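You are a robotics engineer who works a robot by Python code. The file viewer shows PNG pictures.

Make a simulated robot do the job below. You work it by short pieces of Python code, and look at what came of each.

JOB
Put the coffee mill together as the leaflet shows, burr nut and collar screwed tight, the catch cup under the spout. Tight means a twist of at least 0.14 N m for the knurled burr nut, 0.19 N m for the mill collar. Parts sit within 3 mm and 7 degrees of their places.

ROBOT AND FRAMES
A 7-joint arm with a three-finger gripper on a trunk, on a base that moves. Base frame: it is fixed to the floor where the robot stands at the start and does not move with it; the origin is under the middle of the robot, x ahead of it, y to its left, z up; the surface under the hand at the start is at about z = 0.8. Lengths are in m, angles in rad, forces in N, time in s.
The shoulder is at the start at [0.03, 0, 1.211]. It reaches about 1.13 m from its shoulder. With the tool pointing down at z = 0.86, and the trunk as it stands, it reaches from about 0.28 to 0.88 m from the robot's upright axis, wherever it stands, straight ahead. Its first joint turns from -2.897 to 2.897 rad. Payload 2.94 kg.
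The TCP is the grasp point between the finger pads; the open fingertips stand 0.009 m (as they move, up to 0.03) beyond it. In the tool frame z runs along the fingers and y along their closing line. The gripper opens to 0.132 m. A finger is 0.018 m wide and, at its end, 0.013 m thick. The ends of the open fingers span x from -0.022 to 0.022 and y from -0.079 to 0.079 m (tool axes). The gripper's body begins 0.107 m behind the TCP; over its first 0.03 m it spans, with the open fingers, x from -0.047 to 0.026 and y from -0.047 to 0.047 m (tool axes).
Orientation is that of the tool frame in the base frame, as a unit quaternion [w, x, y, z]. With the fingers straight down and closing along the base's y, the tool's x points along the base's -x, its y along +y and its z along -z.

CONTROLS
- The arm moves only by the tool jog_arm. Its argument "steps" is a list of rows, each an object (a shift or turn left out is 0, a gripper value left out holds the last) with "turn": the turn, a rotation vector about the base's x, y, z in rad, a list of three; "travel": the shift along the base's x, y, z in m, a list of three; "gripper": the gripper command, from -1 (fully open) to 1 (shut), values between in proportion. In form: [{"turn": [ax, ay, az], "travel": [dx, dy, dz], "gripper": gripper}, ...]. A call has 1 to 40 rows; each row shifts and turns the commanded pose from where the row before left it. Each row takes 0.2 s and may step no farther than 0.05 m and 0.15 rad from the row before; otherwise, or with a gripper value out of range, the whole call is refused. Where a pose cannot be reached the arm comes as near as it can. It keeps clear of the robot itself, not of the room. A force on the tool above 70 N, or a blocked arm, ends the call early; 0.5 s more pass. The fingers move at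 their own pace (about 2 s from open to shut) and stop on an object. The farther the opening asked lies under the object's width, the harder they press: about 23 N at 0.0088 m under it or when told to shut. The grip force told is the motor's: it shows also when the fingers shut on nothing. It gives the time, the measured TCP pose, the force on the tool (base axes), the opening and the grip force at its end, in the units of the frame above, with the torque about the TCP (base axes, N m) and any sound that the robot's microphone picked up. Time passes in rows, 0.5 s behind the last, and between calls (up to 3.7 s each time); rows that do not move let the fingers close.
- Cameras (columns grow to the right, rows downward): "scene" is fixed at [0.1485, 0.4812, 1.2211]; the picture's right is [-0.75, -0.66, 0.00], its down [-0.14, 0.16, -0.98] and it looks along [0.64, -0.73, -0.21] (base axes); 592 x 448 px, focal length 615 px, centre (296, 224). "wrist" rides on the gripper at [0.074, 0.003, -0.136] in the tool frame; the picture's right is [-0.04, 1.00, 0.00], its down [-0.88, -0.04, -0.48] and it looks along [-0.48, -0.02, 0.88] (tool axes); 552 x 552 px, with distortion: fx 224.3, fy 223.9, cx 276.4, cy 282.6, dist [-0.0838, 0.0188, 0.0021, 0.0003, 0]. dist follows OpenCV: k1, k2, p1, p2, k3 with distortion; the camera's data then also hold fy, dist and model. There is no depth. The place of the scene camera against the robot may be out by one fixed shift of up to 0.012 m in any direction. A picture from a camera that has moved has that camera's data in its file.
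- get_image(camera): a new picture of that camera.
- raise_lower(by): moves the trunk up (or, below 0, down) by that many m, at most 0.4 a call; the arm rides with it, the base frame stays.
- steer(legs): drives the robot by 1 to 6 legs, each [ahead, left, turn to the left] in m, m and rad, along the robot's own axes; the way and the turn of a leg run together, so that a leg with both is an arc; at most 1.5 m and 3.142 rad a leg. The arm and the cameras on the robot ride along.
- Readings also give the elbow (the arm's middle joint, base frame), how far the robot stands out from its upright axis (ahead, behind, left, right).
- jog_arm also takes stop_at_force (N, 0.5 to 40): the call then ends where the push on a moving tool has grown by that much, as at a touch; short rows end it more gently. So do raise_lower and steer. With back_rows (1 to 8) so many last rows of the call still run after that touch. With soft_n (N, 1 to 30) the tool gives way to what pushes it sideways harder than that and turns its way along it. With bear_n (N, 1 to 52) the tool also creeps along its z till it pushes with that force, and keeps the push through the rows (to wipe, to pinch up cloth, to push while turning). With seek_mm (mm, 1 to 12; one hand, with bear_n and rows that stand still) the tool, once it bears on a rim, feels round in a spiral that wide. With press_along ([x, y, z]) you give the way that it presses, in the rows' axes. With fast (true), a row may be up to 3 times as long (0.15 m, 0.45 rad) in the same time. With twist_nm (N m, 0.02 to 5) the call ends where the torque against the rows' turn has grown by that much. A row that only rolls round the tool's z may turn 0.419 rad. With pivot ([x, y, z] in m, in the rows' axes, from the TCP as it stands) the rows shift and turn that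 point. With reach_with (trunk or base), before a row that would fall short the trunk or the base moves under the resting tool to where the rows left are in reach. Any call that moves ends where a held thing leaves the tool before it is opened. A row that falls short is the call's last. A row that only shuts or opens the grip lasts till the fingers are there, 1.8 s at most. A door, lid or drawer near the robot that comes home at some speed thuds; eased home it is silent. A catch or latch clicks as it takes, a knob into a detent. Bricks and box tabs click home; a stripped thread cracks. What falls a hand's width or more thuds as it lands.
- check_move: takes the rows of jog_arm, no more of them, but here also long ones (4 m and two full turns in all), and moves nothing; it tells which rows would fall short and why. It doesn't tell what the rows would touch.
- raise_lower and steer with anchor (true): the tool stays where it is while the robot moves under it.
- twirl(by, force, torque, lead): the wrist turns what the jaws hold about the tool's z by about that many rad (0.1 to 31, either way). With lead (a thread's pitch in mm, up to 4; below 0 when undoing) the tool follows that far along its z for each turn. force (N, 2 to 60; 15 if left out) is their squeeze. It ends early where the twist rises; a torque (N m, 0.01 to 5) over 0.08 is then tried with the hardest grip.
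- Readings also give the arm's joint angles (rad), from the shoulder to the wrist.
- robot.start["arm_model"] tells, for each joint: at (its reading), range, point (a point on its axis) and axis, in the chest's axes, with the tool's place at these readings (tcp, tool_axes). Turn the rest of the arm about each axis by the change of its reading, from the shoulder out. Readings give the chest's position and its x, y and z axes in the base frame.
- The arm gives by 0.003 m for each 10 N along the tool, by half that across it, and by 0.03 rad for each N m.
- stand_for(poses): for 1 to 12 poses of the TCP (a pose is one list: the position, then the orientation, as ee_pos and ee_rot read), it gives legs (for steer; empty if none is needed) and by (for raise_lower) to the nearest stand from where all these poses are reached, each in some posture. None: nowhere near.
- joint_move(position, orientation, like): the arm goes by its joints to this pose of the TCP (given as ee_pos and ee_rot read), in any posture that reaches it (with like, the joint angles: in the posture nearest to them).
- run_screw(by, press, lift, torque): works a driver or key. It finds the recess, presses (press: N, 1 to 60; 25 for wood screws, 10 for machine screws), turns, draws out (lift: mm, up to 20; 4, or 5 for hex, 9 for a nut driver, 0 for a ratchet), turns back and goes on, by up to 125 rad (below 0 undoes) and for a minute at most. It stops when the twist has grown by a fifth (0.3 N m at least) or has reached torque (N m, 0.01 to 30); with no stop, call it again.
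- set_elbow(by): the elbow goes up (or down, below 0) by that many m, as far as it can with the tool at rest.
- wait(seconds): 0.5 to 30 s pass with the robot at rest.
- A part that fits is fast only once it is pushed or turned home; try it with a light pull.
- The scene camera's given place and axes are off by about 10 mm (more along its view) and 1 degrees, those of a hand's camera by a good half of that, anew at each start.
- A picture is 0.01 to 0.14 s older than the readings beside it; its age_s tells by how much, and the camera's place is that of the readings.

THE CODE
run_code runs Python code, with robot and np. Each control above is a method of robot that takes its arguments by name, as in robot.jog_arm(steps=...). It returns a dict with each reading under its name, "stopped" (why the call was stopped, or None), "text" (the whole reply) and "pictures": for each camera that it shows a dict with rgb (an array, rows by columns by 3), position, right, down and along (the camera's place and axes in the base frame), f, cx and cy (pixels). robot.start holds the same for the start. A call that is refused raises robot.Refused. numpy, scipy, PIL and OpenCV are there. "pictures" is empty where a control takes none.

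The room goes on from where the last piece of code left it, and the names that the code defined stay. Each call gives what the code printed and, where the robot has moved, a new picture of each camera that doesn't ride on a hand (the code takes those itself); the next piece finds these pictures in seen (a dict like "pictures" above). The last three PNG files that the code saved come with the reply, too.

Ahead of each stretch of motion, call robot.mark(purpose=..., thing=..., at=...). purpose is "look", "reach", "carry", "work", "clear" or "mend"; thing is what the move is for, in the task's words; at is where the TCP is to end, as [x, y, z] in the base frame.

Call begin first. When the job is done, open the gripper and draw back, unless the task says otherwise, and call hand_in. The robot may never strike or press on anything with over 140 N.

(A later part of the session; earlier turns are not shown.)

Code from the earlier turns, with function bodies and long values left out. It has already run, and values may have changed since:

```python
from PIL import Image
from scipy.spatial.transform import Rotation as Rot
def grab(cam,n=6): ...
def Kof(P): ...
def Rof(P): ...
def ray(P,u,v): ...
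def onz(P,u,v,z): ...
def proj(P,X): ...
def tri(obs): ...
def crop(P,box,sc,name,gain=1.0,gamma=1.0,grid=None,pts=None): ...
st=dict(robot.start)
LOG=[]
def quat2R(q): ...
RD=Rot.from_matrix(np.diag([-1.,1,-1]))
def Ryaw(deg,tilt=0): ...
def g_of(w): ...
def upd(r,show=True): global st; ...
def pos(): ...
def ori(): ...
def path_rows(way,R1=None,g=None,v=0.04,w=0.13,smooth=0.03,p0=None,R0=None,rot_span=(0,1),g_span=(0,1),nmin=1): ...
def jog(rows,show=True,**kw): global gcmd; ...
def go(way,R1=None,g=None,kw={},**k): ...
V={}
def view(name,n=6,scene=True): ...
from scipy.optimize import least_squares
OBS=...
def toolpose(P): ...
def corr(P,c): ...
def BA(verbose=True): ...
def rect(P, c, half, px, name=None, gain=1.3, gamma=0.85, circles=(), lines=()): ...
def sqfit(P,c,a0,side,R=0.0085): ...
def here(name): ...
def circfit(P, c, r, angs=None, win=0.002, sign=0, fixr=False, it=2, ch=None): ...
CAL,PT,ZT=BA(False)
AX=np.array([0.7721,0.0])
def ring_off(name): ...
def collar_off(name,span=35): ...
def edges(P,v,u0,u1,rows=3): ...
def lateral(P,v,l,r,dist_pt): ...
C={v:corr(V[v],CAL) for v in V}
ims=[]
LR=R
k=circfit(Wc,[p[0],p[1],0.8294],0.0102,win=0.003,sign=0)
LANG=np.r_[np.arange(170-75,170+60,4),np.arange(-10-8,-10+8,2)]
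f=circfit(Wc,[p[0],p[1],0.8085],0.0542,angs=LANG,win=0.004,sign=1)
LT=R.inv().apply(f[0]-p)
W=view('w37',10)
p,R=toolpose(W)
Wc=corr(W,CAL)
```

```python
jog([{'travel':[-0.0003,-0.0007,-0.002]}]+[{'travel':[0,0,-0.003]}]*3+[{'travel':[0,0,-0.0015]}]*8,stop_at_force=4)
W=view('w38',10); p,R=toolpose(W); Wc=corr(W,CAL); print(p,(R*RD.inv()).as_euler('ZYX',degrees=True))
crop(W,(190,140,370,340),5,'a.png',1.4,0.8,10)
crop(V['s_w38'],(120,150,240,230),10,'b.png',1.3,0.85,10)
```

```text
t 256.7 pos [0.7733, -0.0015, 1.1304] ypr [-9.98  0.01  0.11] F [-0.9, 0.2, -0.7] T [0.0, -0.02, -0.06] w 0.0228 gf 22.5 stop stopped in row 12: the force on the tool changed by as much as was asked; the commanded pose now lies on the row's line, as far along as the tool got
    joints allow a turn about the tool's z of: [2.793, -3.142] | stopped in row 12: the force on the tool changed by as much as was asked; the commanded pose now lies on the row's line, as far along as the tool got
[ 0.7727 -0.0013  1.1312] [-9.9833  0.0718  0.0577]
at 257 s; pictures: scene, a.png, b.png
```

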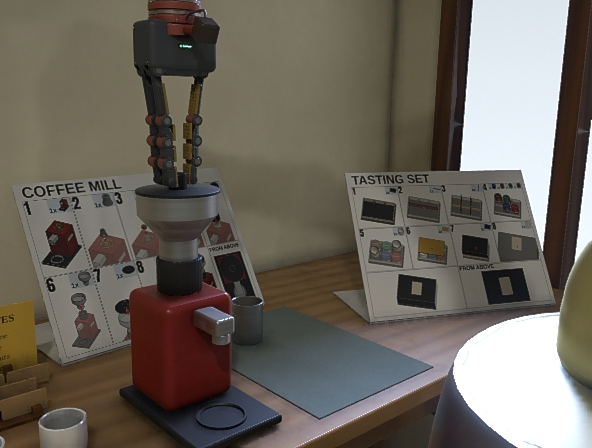

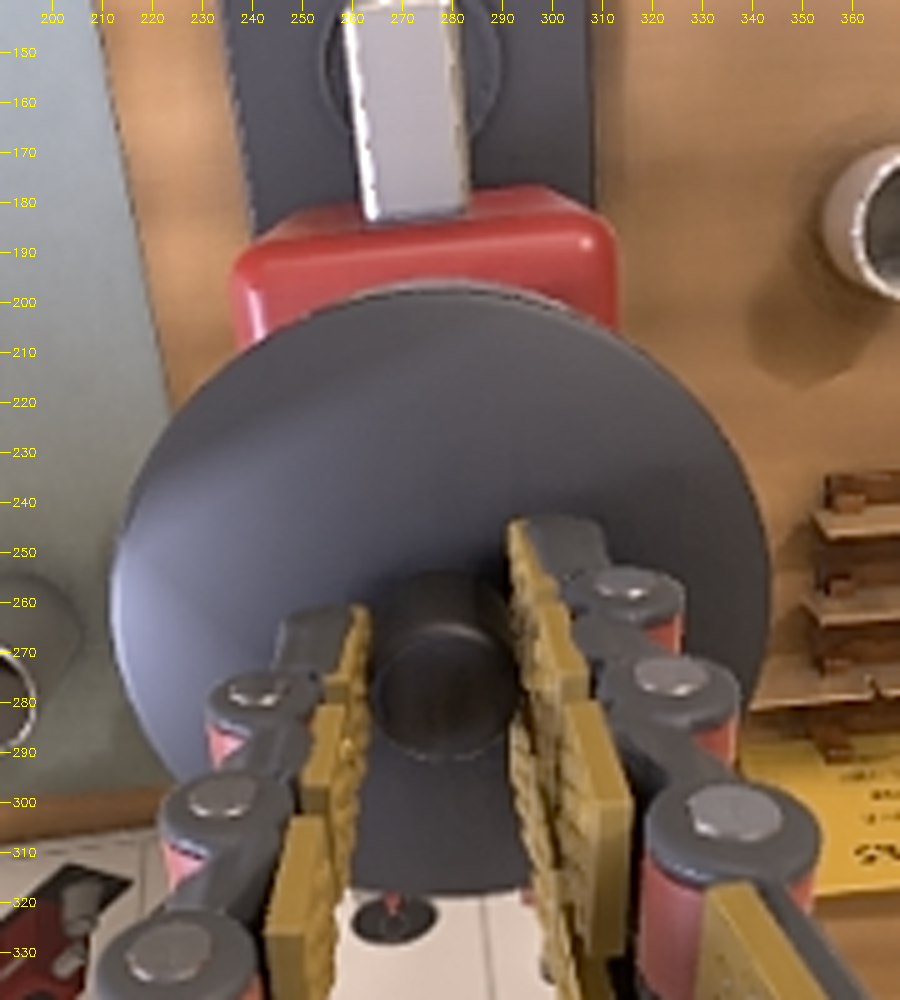

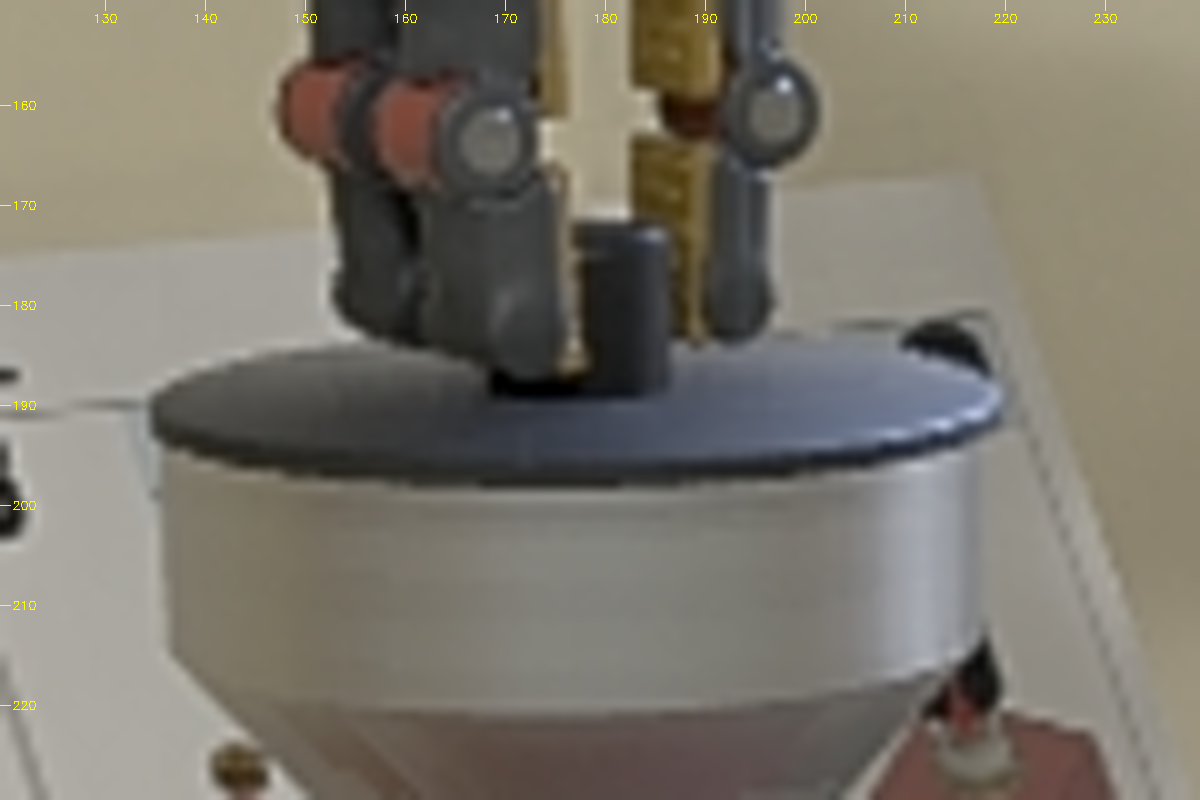

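```python
C={v:corr(V[v],CAL) for v in V}
for v in ('w29','w5','w10','w2','w8'):
    print(v,circfit(C[v],PT['cup'],0.0262,win=0.002,sign=-1),circfit(C[v],PT['cup'],0.0245,win=0.002,sign=1))
ims=[rect(C[v],PT['cupring'],0.04,0.0002,circles=[0.028,0.0315],gain=1.8)[0][:399,:399] for v in ('w2','w3','w21','S')]
Image.fromarray(np.hstack(ims)).save('a.png')
S=C['s_w38']; cr=PT['cupring']
pts=[]
for z,r in ((0.912,0.011),(0.8825,0.026),(0.812,0.026)):
    pts+= [[cr[0]+r*np.cos(t),cr[1]+r*np.sin(t),z] for t in np.radians(np.arange(0,360,15))]
for z,r in ((0.8705,0.026),(0.7996,0.026)):
    pts+= [[PT['cup'][0]+r*np.cos(t),PT['cup'][1]+r*np.sin(t),z] for t in np.radians(np.arange(0,360,15))]
crop(V['s_w38'],(180,290,290,440),7,'b.png',1.4,0.8,10,pts=proj(S,pts))
for th in (35,45):
    Rt=Ryaw(-7,th); zt_=Rt.apply([0,0,1])
    g=np.array([0.8564,-0.2071,0.85])-0.017*zt_; pl=np.array([0.6778,0.0114,0.8625])-0.017*zt_
    wp=[g-0.06*zt_,g,g+[0,0,0.03],pl+[-0.065,-0.03,0.015],pl+[-0.05,0.006,0.01],pl+[0,0,0.01],pl,pl-0.07*zt_]
    rows=[{'travel':list(map(float,wp[0]-p)),'turn':list(map(float,(Rt*R.inv()).as_rotvec()))}]+[{'travel':list(map(float,b-a))} for a,b in zip(wp,wp[1:])]
    print(th,robot.check_move(steps=rows)['text'])
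```

```text
w29 (array([ 0.8566, -0.2074,  0.8705]), np.float64(0.027000349383117465), 0.13272382777242164, 72) (array([ 0.8564, -0.2075,  0.8705]), np.float64(0.02547082213383604), 0.12420320935906659, 72)
w5 (array([ 0.8564, -0.207 ,  0.8705]), np.float64(0.02747408068246782), 0.23400521297415722, 71) (array([ 0.8565, -0.2072,  0.8705]), np.float64(0.025217545961549393), 0.2654267956424441, 72)
w10 (array([ 0.8565, -0.2059,  0.8705]), np.float64(0.02695756700176899), 0.1266405996816964, 72) (array([ 0.8566, -0.2059,  0.8705]), np.float64(0.02547960100731503), 0.09027957403124098, 72)
w2 (array([ 0.8583, -0.2073,  0.8705]), np.float64(0.02775717442419403), 0.30250672713707516, 71) (array([ 0.8584, -0.2071,  0.8705]), np.float64(0.02483792656004211), 0.32525550469129705, 72)
w8 (array([ 0.8569, -0.2069,  0.8705]), np.float64(0.027324075300810036), 0.34260027288782524, 65) (array([ 0.8572, -0.207 ,  0.8705]), np.float64(0.025303369547069573), 0.2051496804146602, 72)
35 would fall short: row 4, 5, 6, 7, 8 (row 4: joint 3, 5 at its end (1 is at the shoulder); short by 0.077 m and 0.017 rad; another posture of the arm reaches the last pose; with reach_with the robot looks for a place from which the rows are in reach)
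45 would fall short: row 4, 5, 6, 7, 8 (row 4: joint 3, 5, 7 at its end (1 is at the shoulder); short by 0.149 m and 0.017 rad; another posture of the arm reaches the last pose; with reach_with the robot looks for a place from which the rows are in reach)
at 257 s; pictures: scene, a.png, b.png
```

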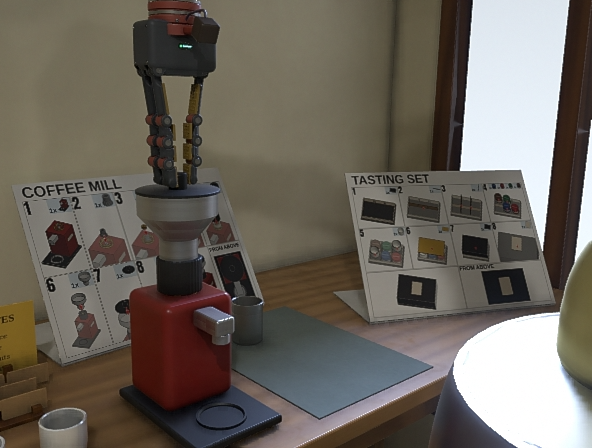

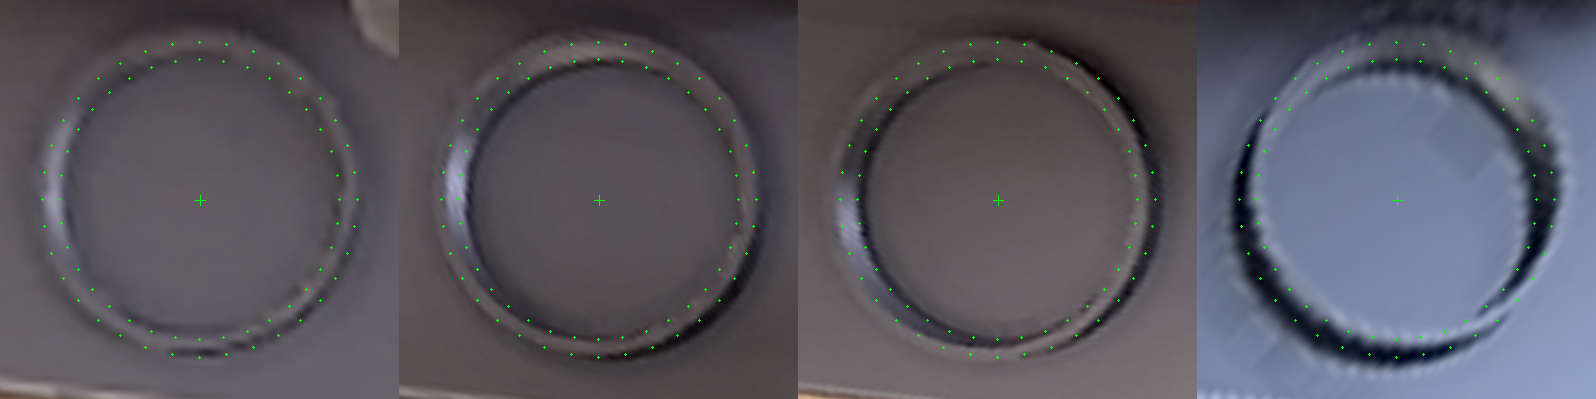

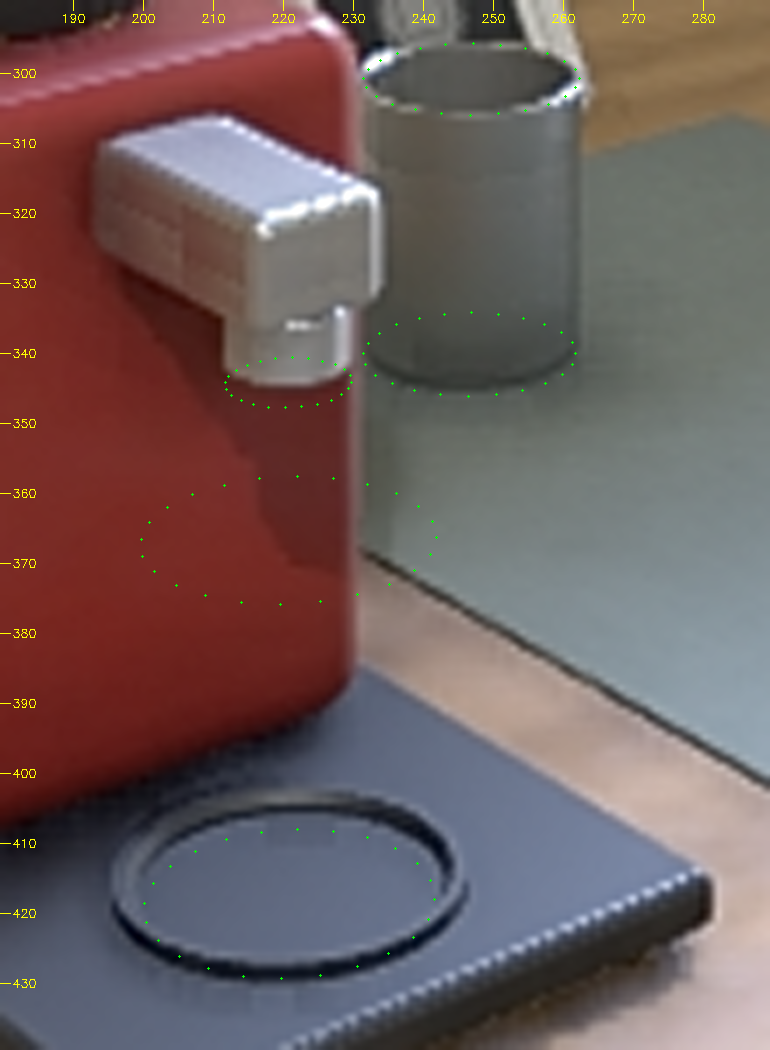

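```python
fw=np.array([np.cos(np.radians(-6.8)),np.sin(np.radians(-6.8)),0])
for th in (15,18,20,22,25):
    Rt=Ryaw(-6.8,th); zt_=Rt.apply([0,0,1])
    g=np.array([0.8565,-0.2073,0.852])-0.017*zt_; pl=np.array([0.6778,0.0114,0.866])-0.017*zt_
    wp=[g-0.06*zt_,g,g+[0,0,0.03],pl-0.047*fw+[-0.008,-0.07,0.014],pl-0.047*fw+[0,0,0.012],pl+[0,0,0.012],pl,pl-0.04*fw+[0,0,0.03],pl-0.06*fw+[0,0,0.12]]
    rows=[{'travel':list(map(float,wp[0]-p)),'turn':list(map(float,(Rt*R.inv()).as_rotvec()))}]+[{'travel':list(map(float,b-a))} for a,b in zip(wp,wp[1:])]
    print(th,robot.check_move(steps=rows)['text'])
print(st['joint angles'],st['chest position'])
```

```text
15 every row is in reach
18 every row is in reach
20 every row is in reach
22 every row is in reach
25 every row is in reach
[-0.002, 0.152, 0.461, 1.531, 0.003, 0.995, 0.169] [0.1761, 0.0006, 1.2101]
at 257 s; pictures: scene
```

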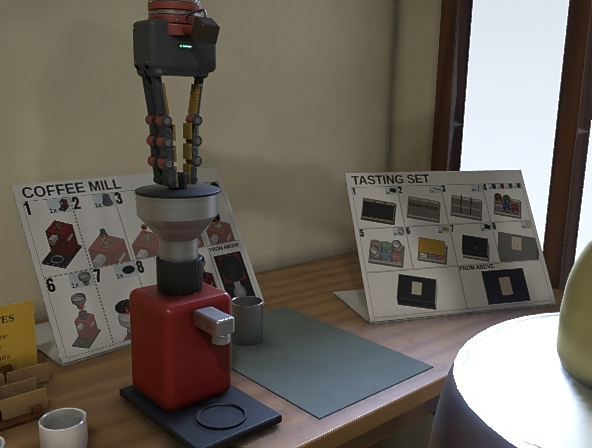

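```python
for L in LOG[1::3]:
    print(L['ee_pos'],L['joint angles'],L['chest position'][2])
M=robot.start['arm_model']
def fk(q):
    T=np.eye(4)
    for qi,a0,pt,ax in zip(q,M['at'],M['point'],M['axis']):
        Rj=Rot.from_rotvec(np.array(ax)/np.linalg.norm(ax)*(qi-a0)).as_matrix(); A=np.eye(4);A[:3,:3]=Rj;A[:3,3]=pt-Rj@pt; T=T@A
    ch=np.array(st['chest axes']).T
    return np.array(st['chest position'])+ch@(T[:3,:3]@M['tcp']+T[:3,3]), ch@T[:3,:3]@np.array(M['tool_axes']).T
print(fk(st['joint angles'])[0],pos())
def ik(P,Rr,q0):
    q0=np.array(q0)
    f=lambda q:np.r_[(fk(q)[0]-P)*1000,Rot.from_matrix(fk(q)[1]@Rr.as_matrix().T).as_rotvec()*300,(q-q0)*0.3]
    lo,hi=np.array(M['range']).T
    return least_squares(f,np.clip(q0,lo+1e-3,hi-1e-3),bounds=(lo,hi)).x
for th in (15,20):
    q=np.array(st['joint angles'])
    Rt=Ryaw(-6.8,th); zt_=Rt.apply([0,0,1])
    g=np.array([0.8565,-0.2073,0.852])-0.017*zt_; pl=np.array([0.6778,0.0114,0.866])-0.017*zt_
    for P in [g-0.2*zt_,g-0.1*zt_,g,g+[-0.1,0.04,0.03],pl-0.047*fw+[-0.008,-0.07,0.014],pl-0.047*fw+[0,0,0.012],pl]:
        q=ik(P,Rt,q); print(th,P,q)
```

```text
[0.6445, -0.138, 1.0324] [0.3, 0.068, 0.501, 1.902, 0.002, 0.668, -0.302] 1.2099
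[0.776, 0.0014, 1.0897] [-0.007, 0.243, 0.391, 1.606, 0.0, 0.899, -0.169] 1.2104
[0.7736, -0.0004, 1.0071] [-0.003, 0.314, 0.466, 1.614, 0.0, 0.747, 0.656] 1.2104
[0.7708, 0.0003, 1.0509] [-0.002, 0.25, 0.456, 1.613, 0.005, 0.813, -2.485] 1.2104
[0.772, 0.0006, 1.0189] [-0.005, 0.286, 0.494, 1.585, -0.007, 0.778, 2.73] 1.2092
[0.6347, -0.281, 0.8672] [0.572, 0.351, 0.721, 1.614, -0.003, 0.45, 0.426] 1.2094
[0.771, -0.0022, 1.0141] [-0.002, 0.25, 0.555, 1.562, -0.005, 0.766, 1.684] 1.2104
[0.7389, -0.1572, 0.8852] [0.281, 0.41, 0.66, 1.522, 0.002, 0.553, -0.634] 1.21
[0.772, -0.0008, 1.0527] [0.0, 0.209, 0.527, 1.562, 0.007, 0.834, -2.487] 1.2095
[0.7715, -0.0006, 1.0166] [0.0, 0.257, 0.555, 1.546, 0.012, 0.785, 2.721] 1.2106
[0.8703, -0.31, 0.9001] [0.429, 0.798, 0.426, 1.037, 0.003, 0.873, -0.258] 1.2105
[0.7729, -0.0003, 1.0892] [-0.002, 0.178, 0.501, 1.546, 0.002, 0.909, 0.173] 1.2099
[0.7722, -0.0006, 1.0843] [-0.002, 0.182, 0.504, 1.55, 0.0, 0.901, 0.175] 1.2098
[0.7485, -0.2669, 0.8466] [0.45, 0.567, 0.632, 1.365, 0.007, 0.574, -0.286] 1.2111
[0.7699 0.0015 1.1327] [ 0.7733 -0.0015  1.1304]
15 [ 0.8007 -0.2006  1.0616] [ 0.3495  0.1846  0.5809  1.5284  0.1139  0.5941 -0.3214]
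15 [ 0.8264 -0.2037  0.965 ] [ 0.3387  0.3523  0.6344  1.4411  0.1375  0.4604 -0.3397]
15 [ 0.8521 -0.2068  0.8684] [ 0.3287  0.5517  0.6604  1.3132  0.1651  0.363  -0.3613]
15 [ 0.7521 -0.1668  0.8984] [ 0.3189  0.2739  0.7716  1.605   0.2379  0.2392 -0.4287]
15 [ 0.6188 -0.0525  0.8964] [ 0.1292 -0.0308  0.9322  1.9567  0.3347  0.0205 -0.3486]
15 [0.6268 0.0175 0.8944] [-0.0705  0.1936  0.6325  2.1233  0.5859 -0.0817 -0.4055]
15 [0.6734 0.0119 0.8824] [-0.0491  0.3721  0.4683  2.093   0.643  -0.0661 -0.4837]
20 [ 0.7828 -0.1985  1.0559] [ 0.3674  0.0814  0.6689  1.6002  0.2021  0.4588 -0.4193]
20 [ 0.8168 -0.2026  0.9619] [ 0.3514  0.2677  0.7278  1.48    0.2574  0.3346 -0.4662]
20 [ 0.8507 -0.2066  0.868 ] [ 0.3372  0.4804  0.7615  1.316   0.3201  0.2532 -0.5197]
20 [ 0.7507 -0.1666  0.898 ] [ 0.3288  0.1399  0.9733  1.533   0.4667  0.1698 -0.6621]
20 [ 0.6174 -0.0523  0.896 ] [ 0.1302 -0.3026  1.2592  1.8208  0.5708  0.0153 -0.585 ]
20 [0.6254 0.0177 0.894 ] [-0.0837 -0.1124  1.0477  1.9304  0.752  -0.0952 -0.563 ]
20 [0.672  0.0121 0.882 ] [-0.0593  0.045   0.9619  1.847   0.7642 -0.082  -0.5986]
at 257 s; pictures: none, as the robot has not moved
```

```python
robot.mark(purpose='clear',thing='hopper lid',at=[0.76,0.0,1.175])
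jog([{'gripper':g_of(0.044)}]+path_rows([[p[0],p[1],1.175]],None,None,p0=p,v=0.02))
TH=18
Rp=Ryaw(-13,TH); zp=Rp.apply([0,0,1]); CUP=np.array([0.8565,-0.2073,0.8705])
G=np.array([CUP[0],CUP[1],0.851])-0.017*zp
robot.mark(purpose='reach',thing='catch cup',at=[float(x) for x in G])
upd(robot.steer(legs=[[-0.14,0,0]])); print(st['robot x, y, heading'],st['joint angles'])
view('w39',6)
rows=path_rows([[0.70,-0.17,1.14],G-0.14*zp,G-0.045*zp],Rp,g_of(0.076),smooth=0.05,rot_span=(0.05,0.85))
Rq=Ryaw(-3,TH); zq=Rq.apply([0,0,1]); pl=np.array([0.6778,0.0114,0.865])-0.017*zq
wp=[G-0.045*zp,G,G+[0,0,0.03],pl-0.047*fw+[-0.008,-0.07,0.014],pl-0.047*fw+[0,0,0.012],pl+[0,0,0.012],pl]
chk=rows+[{'travel':list(map(float,b-a))} for a,b in zip(wp,wp[1:])]
print(robot.check_move(steps=chk)['text'])
q=np.array(st['joint angles'])
for i,P in enumerate(wp): q=ik(P,Rp if i<3 else Rq,q); print(P,q)
crop(V['s_w39'],(120,150,240,310),7,'b.png',1.3,0.85,10);
```

```text
t 259.0 pos [0.7736, -0.0006, 1.1749] ypr [-9.98  0.11 -0.01] F [0.5, 0.8, 0.4] T [-0.05, 0.03, 0.02] w 0.0435 gf 0.0 stop None
    joints allow a turn about the tool's z of: [2.793, -3.142]
t 260.8 pos [0.6303, 0.0017, 1.1741] ypr [-9.87  0.    0.  ] F [-0.4, 0.0, 0.0] T [-0.01, -0.03, 0.02] w 0.0435 gf 0.0 stop None
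[0.0312, 0.0003, -0.008] [-0.003, 0.129, 0.419, 1.508, 0.002, 1.082, 0.173]
every row is in reach
[ 0.8378 -0.203   0.91  ] [ 0.2625  0.7813  0.4498  1.0569  0.0281  0.5394 -0.0595]
[ 0.8514 -0.2061  0.8672] [ 0.2616  0.8847  0.4362  0.9831  0.0283  0.5234 -0.0591]
[ 0.8514 -0.2061  0.8972] [ 0.2617  0.8403  0.4284  1.004   0.027   0.5548 -0.0576]
[ 0.6179 -0.0528  0.8952] [ 0.1084  0.2437  0.782   1.6863  0.1779  0.117  -0.2316]
[0.6259 0.0172 0.8932] [-0.0382  0.1838  0.9033  1.5855 -0.1593  0.1568  0.242 ]
[0.6726 0.0117 0.8932] [-0.0246  0.2848  0.8465  1.4776 -0.0947  0.2191  0.164 ]
[0.6726 0.0117 0.8812] [-0.0246  0.3048  0.8557  1.4658 -0.1028  0.2018  0.1724]
at 261 s; pictures: scene, b.png
```

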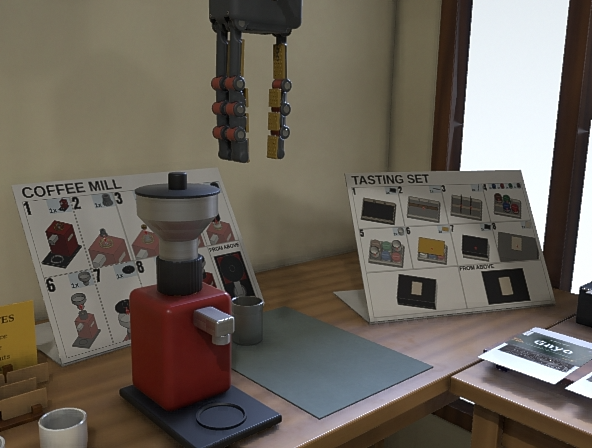

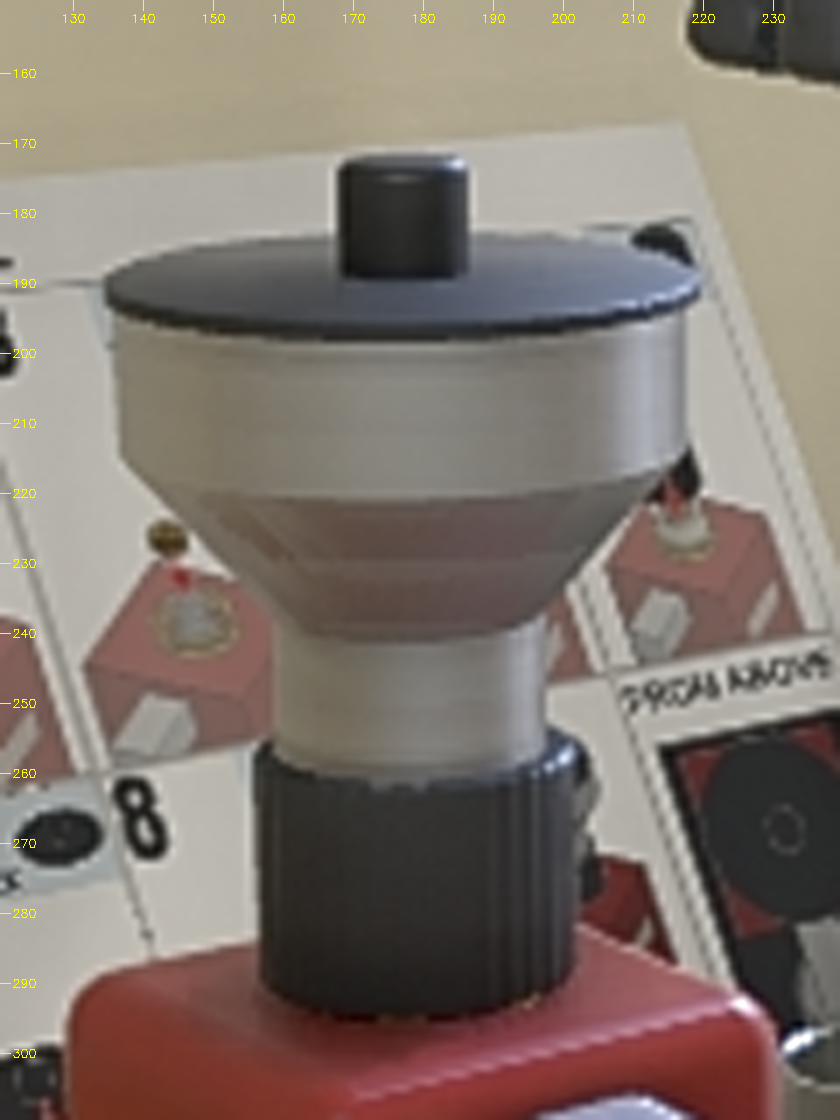

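```python
jog(rows)
W=view('w40',10); p,R=toolpose(W); Wc=corr(W,CAL); print(p,(R*RD.inv()).as_euler('ZYX',degrees=True),st['joint angles'])
f=circfit(Wc,CUP,0.0254,win=0.004,sign=1); f2=circfit(Wc,f[0],0.027,win=0.002,sign=-1); print(f,f2)
crop(W,(0,0,552,552),2,'a.png',1.2,0.85,50,pts=proj(Wc,[f[0]+0.027*np.array([np.cos(t),np.sin(t),0]) for t in np.arange(0,6.28,0.2)]));
```

```text
t 264.7 pos [0.8402, -0.2049, 0.9103] ypr [-12.92 -17.81   0.17] F [0.6, 0.2, 0.3] T [0.0, 0.02, 0.02] w 0.0753 gf 0.1 stop None
    joints allow a turn about the tool's z of: [2.967, -2.967]
[ 0.8395 -0.2042  0.9106] [-12.9185 -17.873    0.1067] [0.26, 0.75, 0.48, 1.058, 0.028, 0.534, -0.058]
(array([ 0.8587, -0.2075,  0.8705]), np.float64(0.025517047271506423), 0.1081886776096681, 72) (array([ 0.8589, -0.2075,  0.8705]), np.float64(0.027239687500849583), 0.12374685899570359, 72)
at 265 s; pictures: scene, a.png
```

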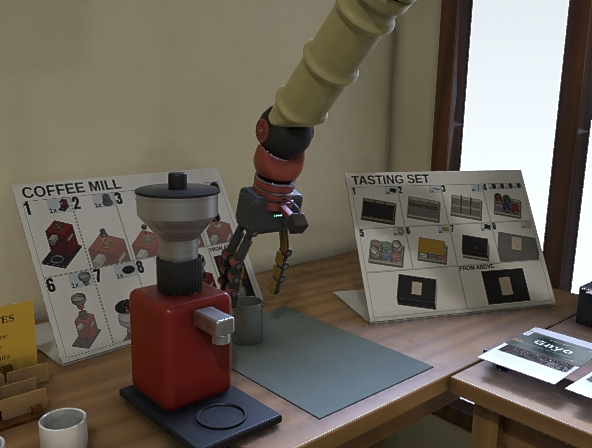

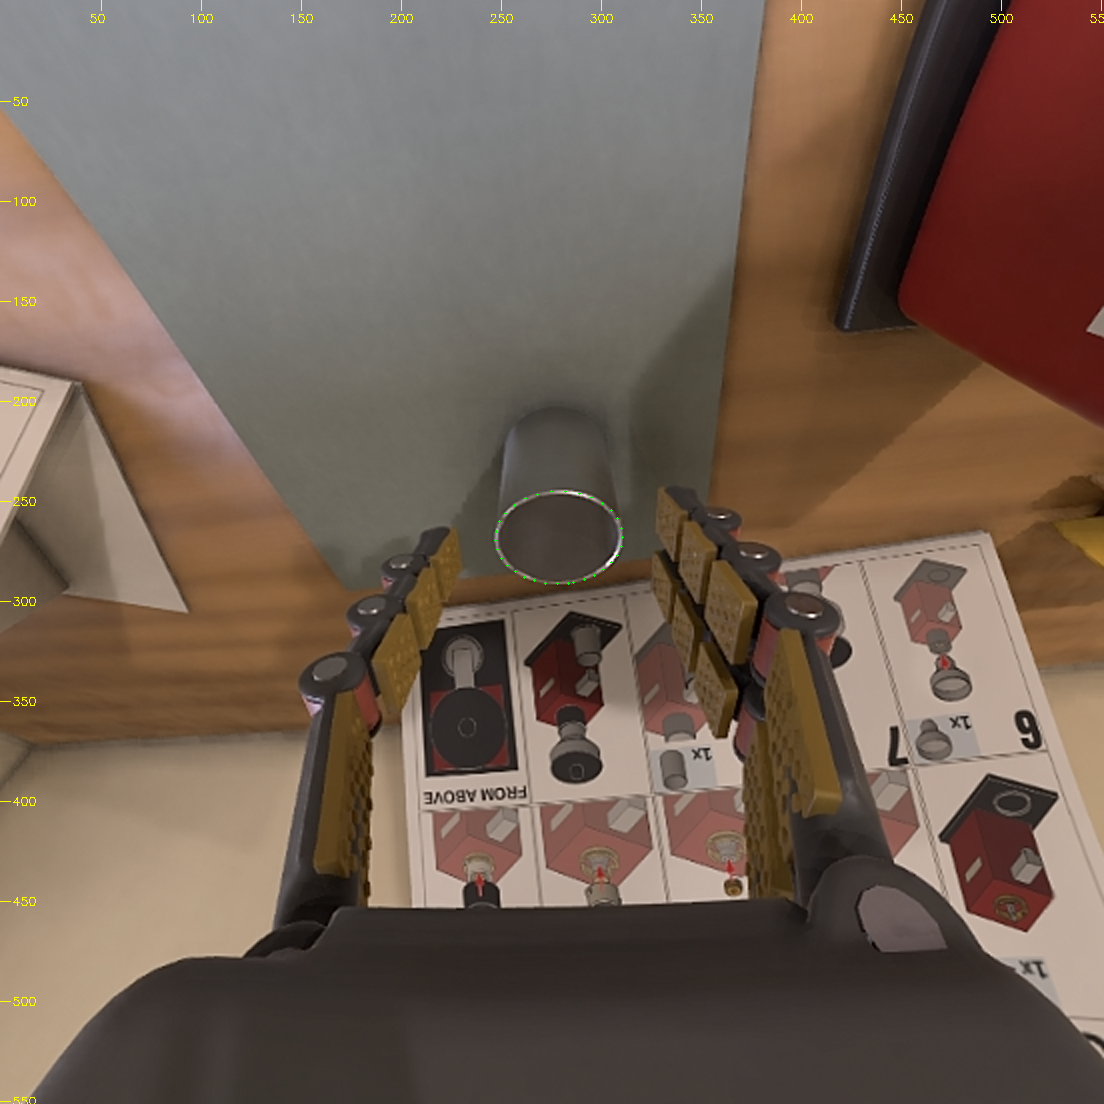

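```python
CUP=f[0].copy(); G=np.array([CUP[0],CUP[1],0.851])-0.017*zp
jog(path_rows([G],None,None,v=0.014,p0=p)+[{'gripper':g_of(0.042)}])
W=view('w41',10); p,R=toolpose(W); Wc=corr(W,CAL); print(p,G,(R*RD.inv()).as_euler('ZYX',degrees=True))
f=circfit(Wc,CUP,0.0254,win=0.004,sign=1); print(f)
crop(W,(200,180,360,340),6,'a.png',1.4,0.8,10,pts=proj(Wc,[np.array([f[0][0],f[0][1],z])+0.027*np.array([np.cos(t),np.sin(t),0]) for z in (0.8705,0.7996) for t in np.arange(0,6.28,0.2)]))
crop(V['s_w41'],(215,255,295,355),10,'b.png',1.4,0.8,10);
```

```text
t 267.1 pos [0.8526, -0.2051, 0.8671] ypr [-12.81 -17.81   0.15] F [0.6, 0.1, 0.2] T [0.0, -0.02, -0.01] w 0.0535 gf 23.2 stop None
    joints allow a turn about the tool's z of: [2.967, -2.967]
[ 0.8519 -0.205   0.8674] [ 0.8536 -0.2063  0.8672] [-12.818  -17.8095   0.0854]
(array([ 0.8579, -0.2062,  0.8705]), np.float64(0.025542099134447747), 0.10425791808651041, 71)
at 267 s; pictures: scene, a.png, b.png
```

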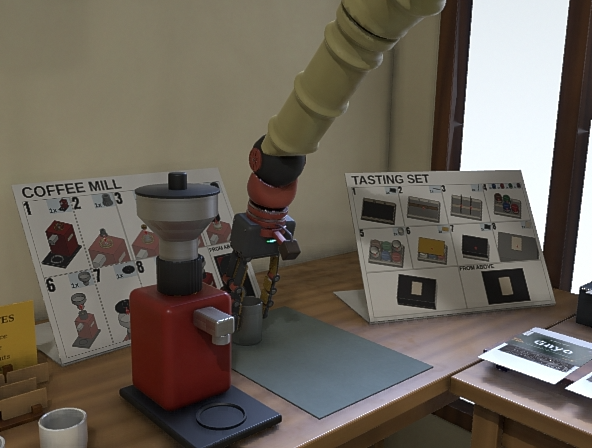

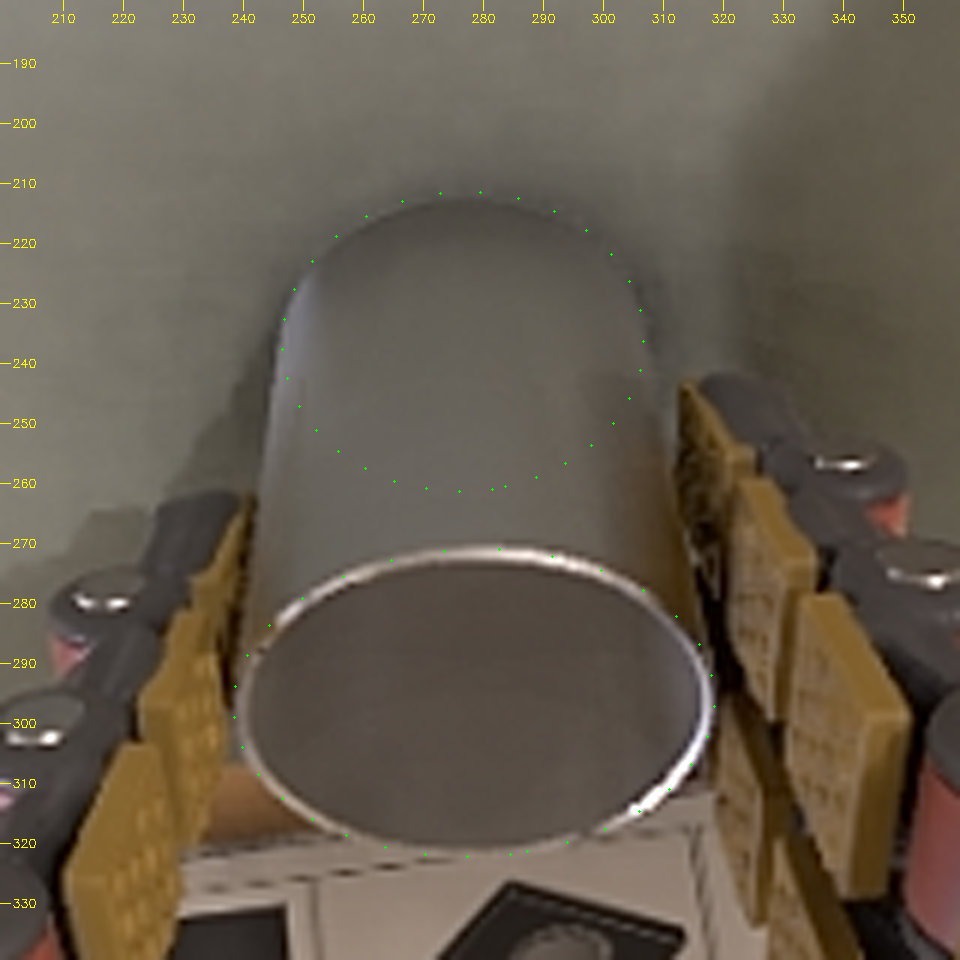

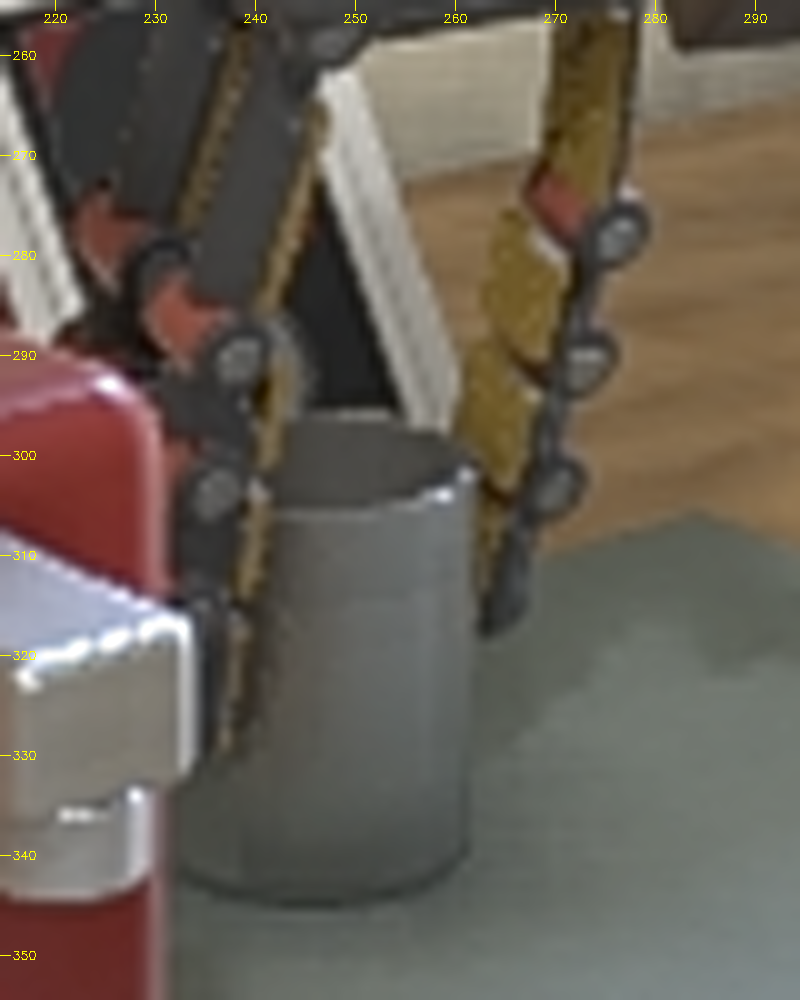

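```python
CBt=R.inv().apply(np.array([f[0][0],f[0][1],0.7996])-p); CTt=R.inv().apply(f[0]-p); CUP_R=R
Rq=Rot.from_euler('z',11.3,degrees=True)*R
off=-Rq.apply(CBt); print(off)
RING=np.array([0.6785,0.0112,0.0])
zc=0.828
way=[p+[0,0,0.032],np.array([0.70,-0.15,0.835])+off,np.array([0.622,-0.07,zc])+off,np.array([0.622,0.018,zc])+off,np.array([RING[0]-0.02,RING[1]+0.002,zc])+off]
rows=path_rows(way,Rq,None,smooth=0.03,p0=p,R0=R,v=0.028,rot_span=(0.1,0.78))
last=np.array([0.02,-0.002,0])
rows=rows[:-2]+[{'travel':[float(x) for x in (np.array(rows[-1]['travel'])+rows[-2]['travel']+last)*w],'turn':[0,0,0]} for w in (0.36,0.3,0.22,0.12)]
print(robot.check_move(steps=rows)['text'],len(rows))
robot.mark(purpose='carry',thing='catch cup',at=[float(x) for x in np.array([RING[0],RING[1],0.8135])+off])
jog(rows)
W=view('w42',10); p,R=toolpose(W); Wc=corr(W,CAL); print(p,(R*RD.inv()).as_euler('ZYX',degrees=True),st['joint angles'],'cup bottom',p+R.apply(CBt))
f=circfit(Wc,p+R.apply(CTt),0.0254,win=0.003,sign=1); print(f,p+R.apply(CTt))
crop(W,(200,160,360,340),6,'a.png',1.6,0.8,10)
crop(V['s_w42'],(170,290,290,440),7,'b.png',1.4,0.8,10);
```

```text
[-0.0062  0.      0.0678]
every row is in reach 19
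t 272.0 pos [0.6724, 0.0117, 0.8954] ypr [ -1.77 -17.94   0.16] F [0.4, 0.0, 0.1] T [0.01, 0.0, 0.0] w 0.0535 gf 22.6 stop None
    joints allow a turn about the tool's z of: [2.793, -3.142]
[0.6722 0.0118 0.8954] [ -1.7279 -17.9335   0.1506] [-0.026, 0.353, 0.693, 1.6, -0.077, 0.18, 0.127] cup bottom [0.6786 0.0118 0.8277]
(array([0.6784, 0.0117, 0.8986]), np.float64(0.025648306391001286), 0.2615689487639834, 64) [0.6784 0.0117 0.8986]
at 272 s; pictures: scene, a.png, b.png
```

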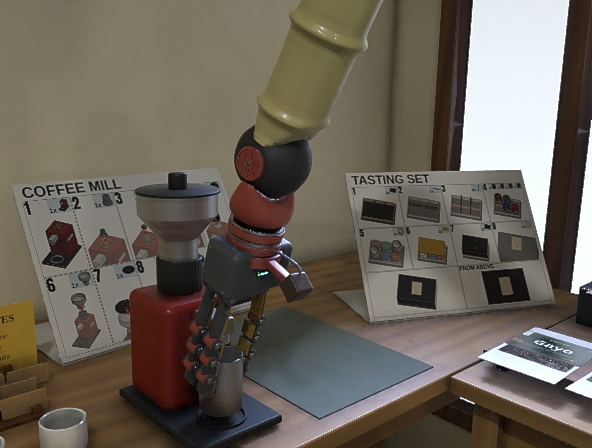

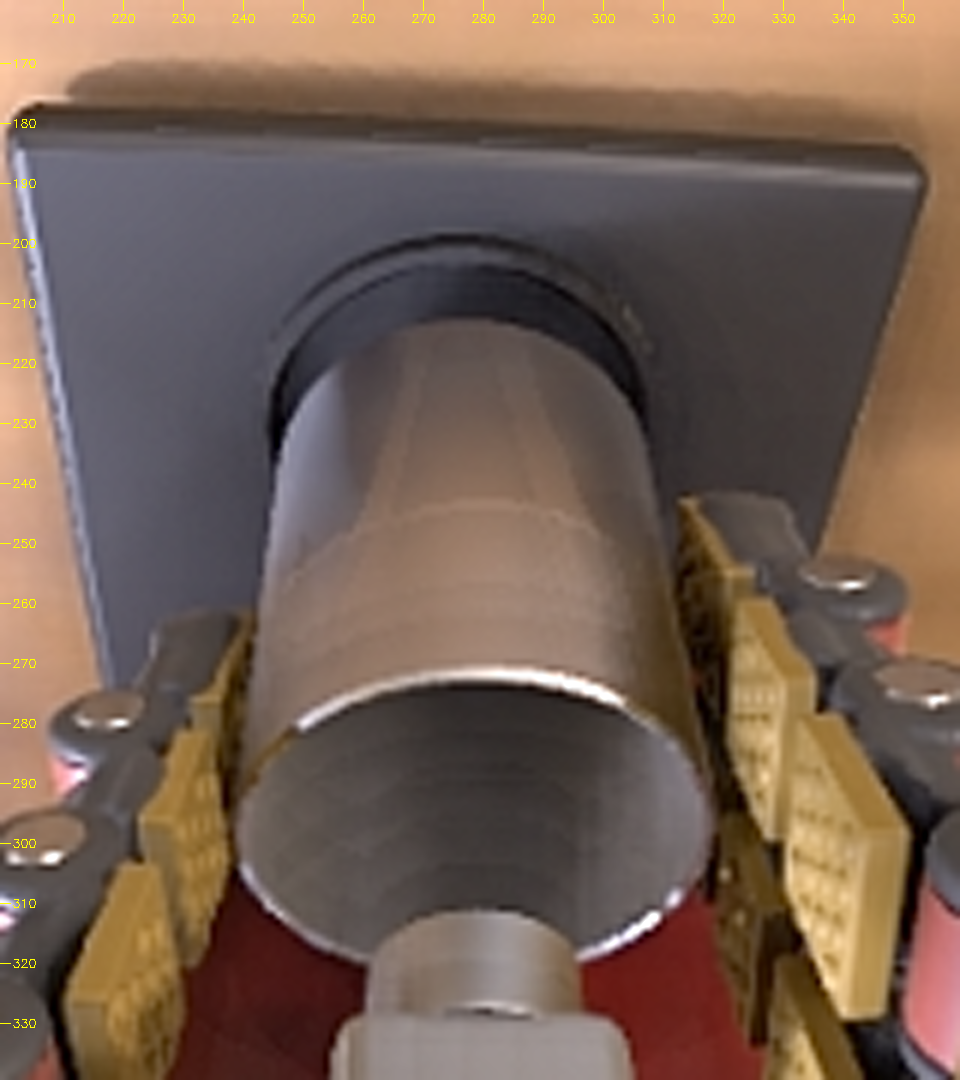

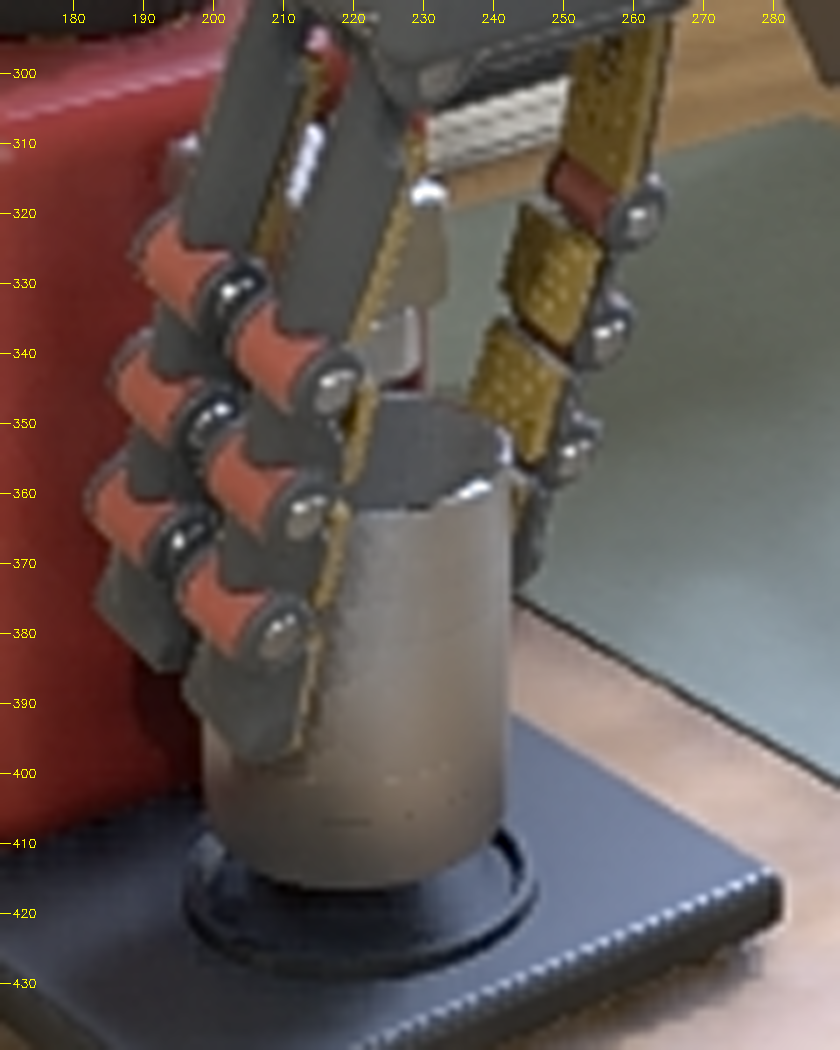

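```python
cb=p+R.apply(CBt)
for z in (0.815,0.8165,0.818):
    print(z,'ring inner',circfit(Wc,[0.6785,0.0112,z],0.029,angs=np.arange(180-80,180+80,3),win=0.003,sign=1))
print('cup foot',circfit(Wc,cb+[0,0,0.001],0.0265,angs=np.arange(180-65,180+65,3),win=0.003,sign=-1,fixr=True),cb)
S=V['s_w42']
print('cup',lateral(S,402,198.5,242,[0.6785,0.0112]),'ring',lateral(V['s_w39'],416,195.5,246.3,[0.6785,0.0112]))
rect(Wc,[0.6785,0.0112,0.8165],0.04,0.0001,'a.png',circles=[0.029,0.032],gain=2);
```

```text
0.815 ring inner (array([0.6806, 0.0113, 0.815 ]), np.float64(0.029878214331277457), 0.06268914240651569, 54)
0.8165 ring inner (array([0.6796, 0.0114, 0.8165]), np.float64(0.029623409946512483), 0.07479523628425433, 54)
0.818 ring inner (array([0.6785, 0.0114, 0.818 ]), np.float64(0.029366149036006352), 0.0737710581698856, 54)
cup foot (array([0.6785, 0.0117, 0.8287]), 0.0265, 0.2171788915449273, 44) [0.6786 0.0118 0.8277]
cup (np.float64(198.6000000000007), np.float64(241.6500000000006), -0.00047852824900090907) ring (np.float64(196.25000000000085), np.float64(244.1500000000002), -0.0004001138123485015)
at 272 s; pictures: a.png
```

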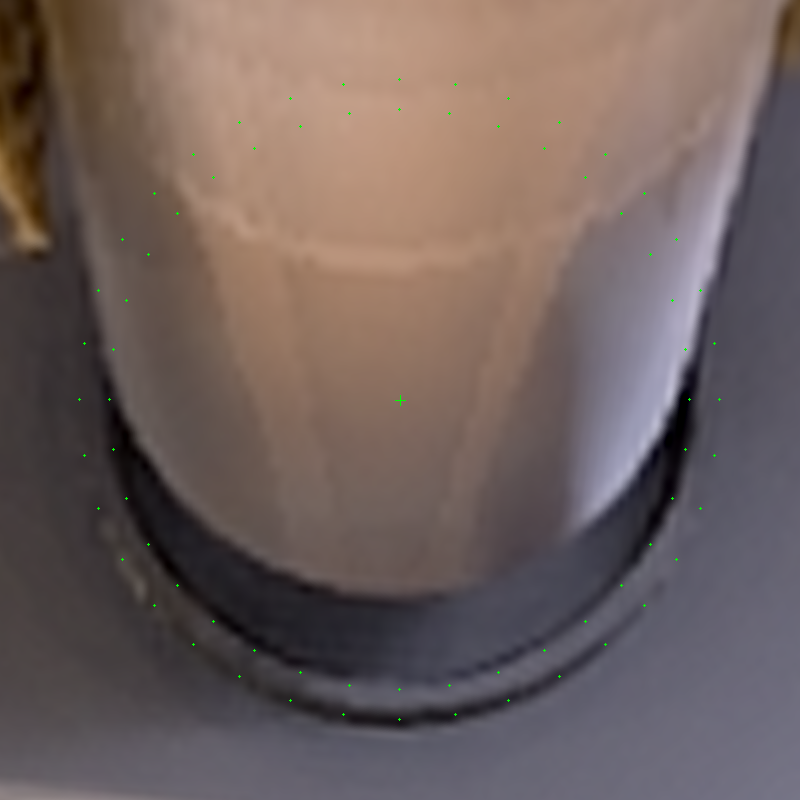

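```python
jog([{'travel':[0.0003,-0.0003,-0.003]}]+[{'travel':[0,0,-0.003]}]*2+[{'travel':[0,0,-0.0015]}]*8,stop_at_force=3)
W=view('w43',10); p,R=toolpose(W); Wc=corr(W,CAL); cb=p+R.apply(CBt); print(p,'cup bottom',cb)
crop(W,(200,170,360,340),6,'a.png',1.6,0.8,10)
crop(V['s_w43'],(170,290,290,440),7,'b.png',1.4,0.8,10);
```

```text
t 274.5 pos [0.6742, 0.011, 0.8799] ypr [ -1.63 -17.94   0.03] F [-0.1, -0.1, -1.0] T [-0.03, 0.01, 0.06] w 0.0535 gf 23.1 stop stopped in row 10: the force on the tool changed by as much as was asked; the commanded pose now lies on the row's line, as far along as the tool got
    joints allow a turn about the tool's z of: [2.793, -3.316] | stopped in row 10: the force on the tool changed by as much as was asked; the commanded pose now lies on the row's line, as far along as the tool got
[0.6741 0.0112 0.88  ] cup bottom [0.6805 0.0112 0.8123]
at 274 s; pictures: scene, a.png, b.png
```

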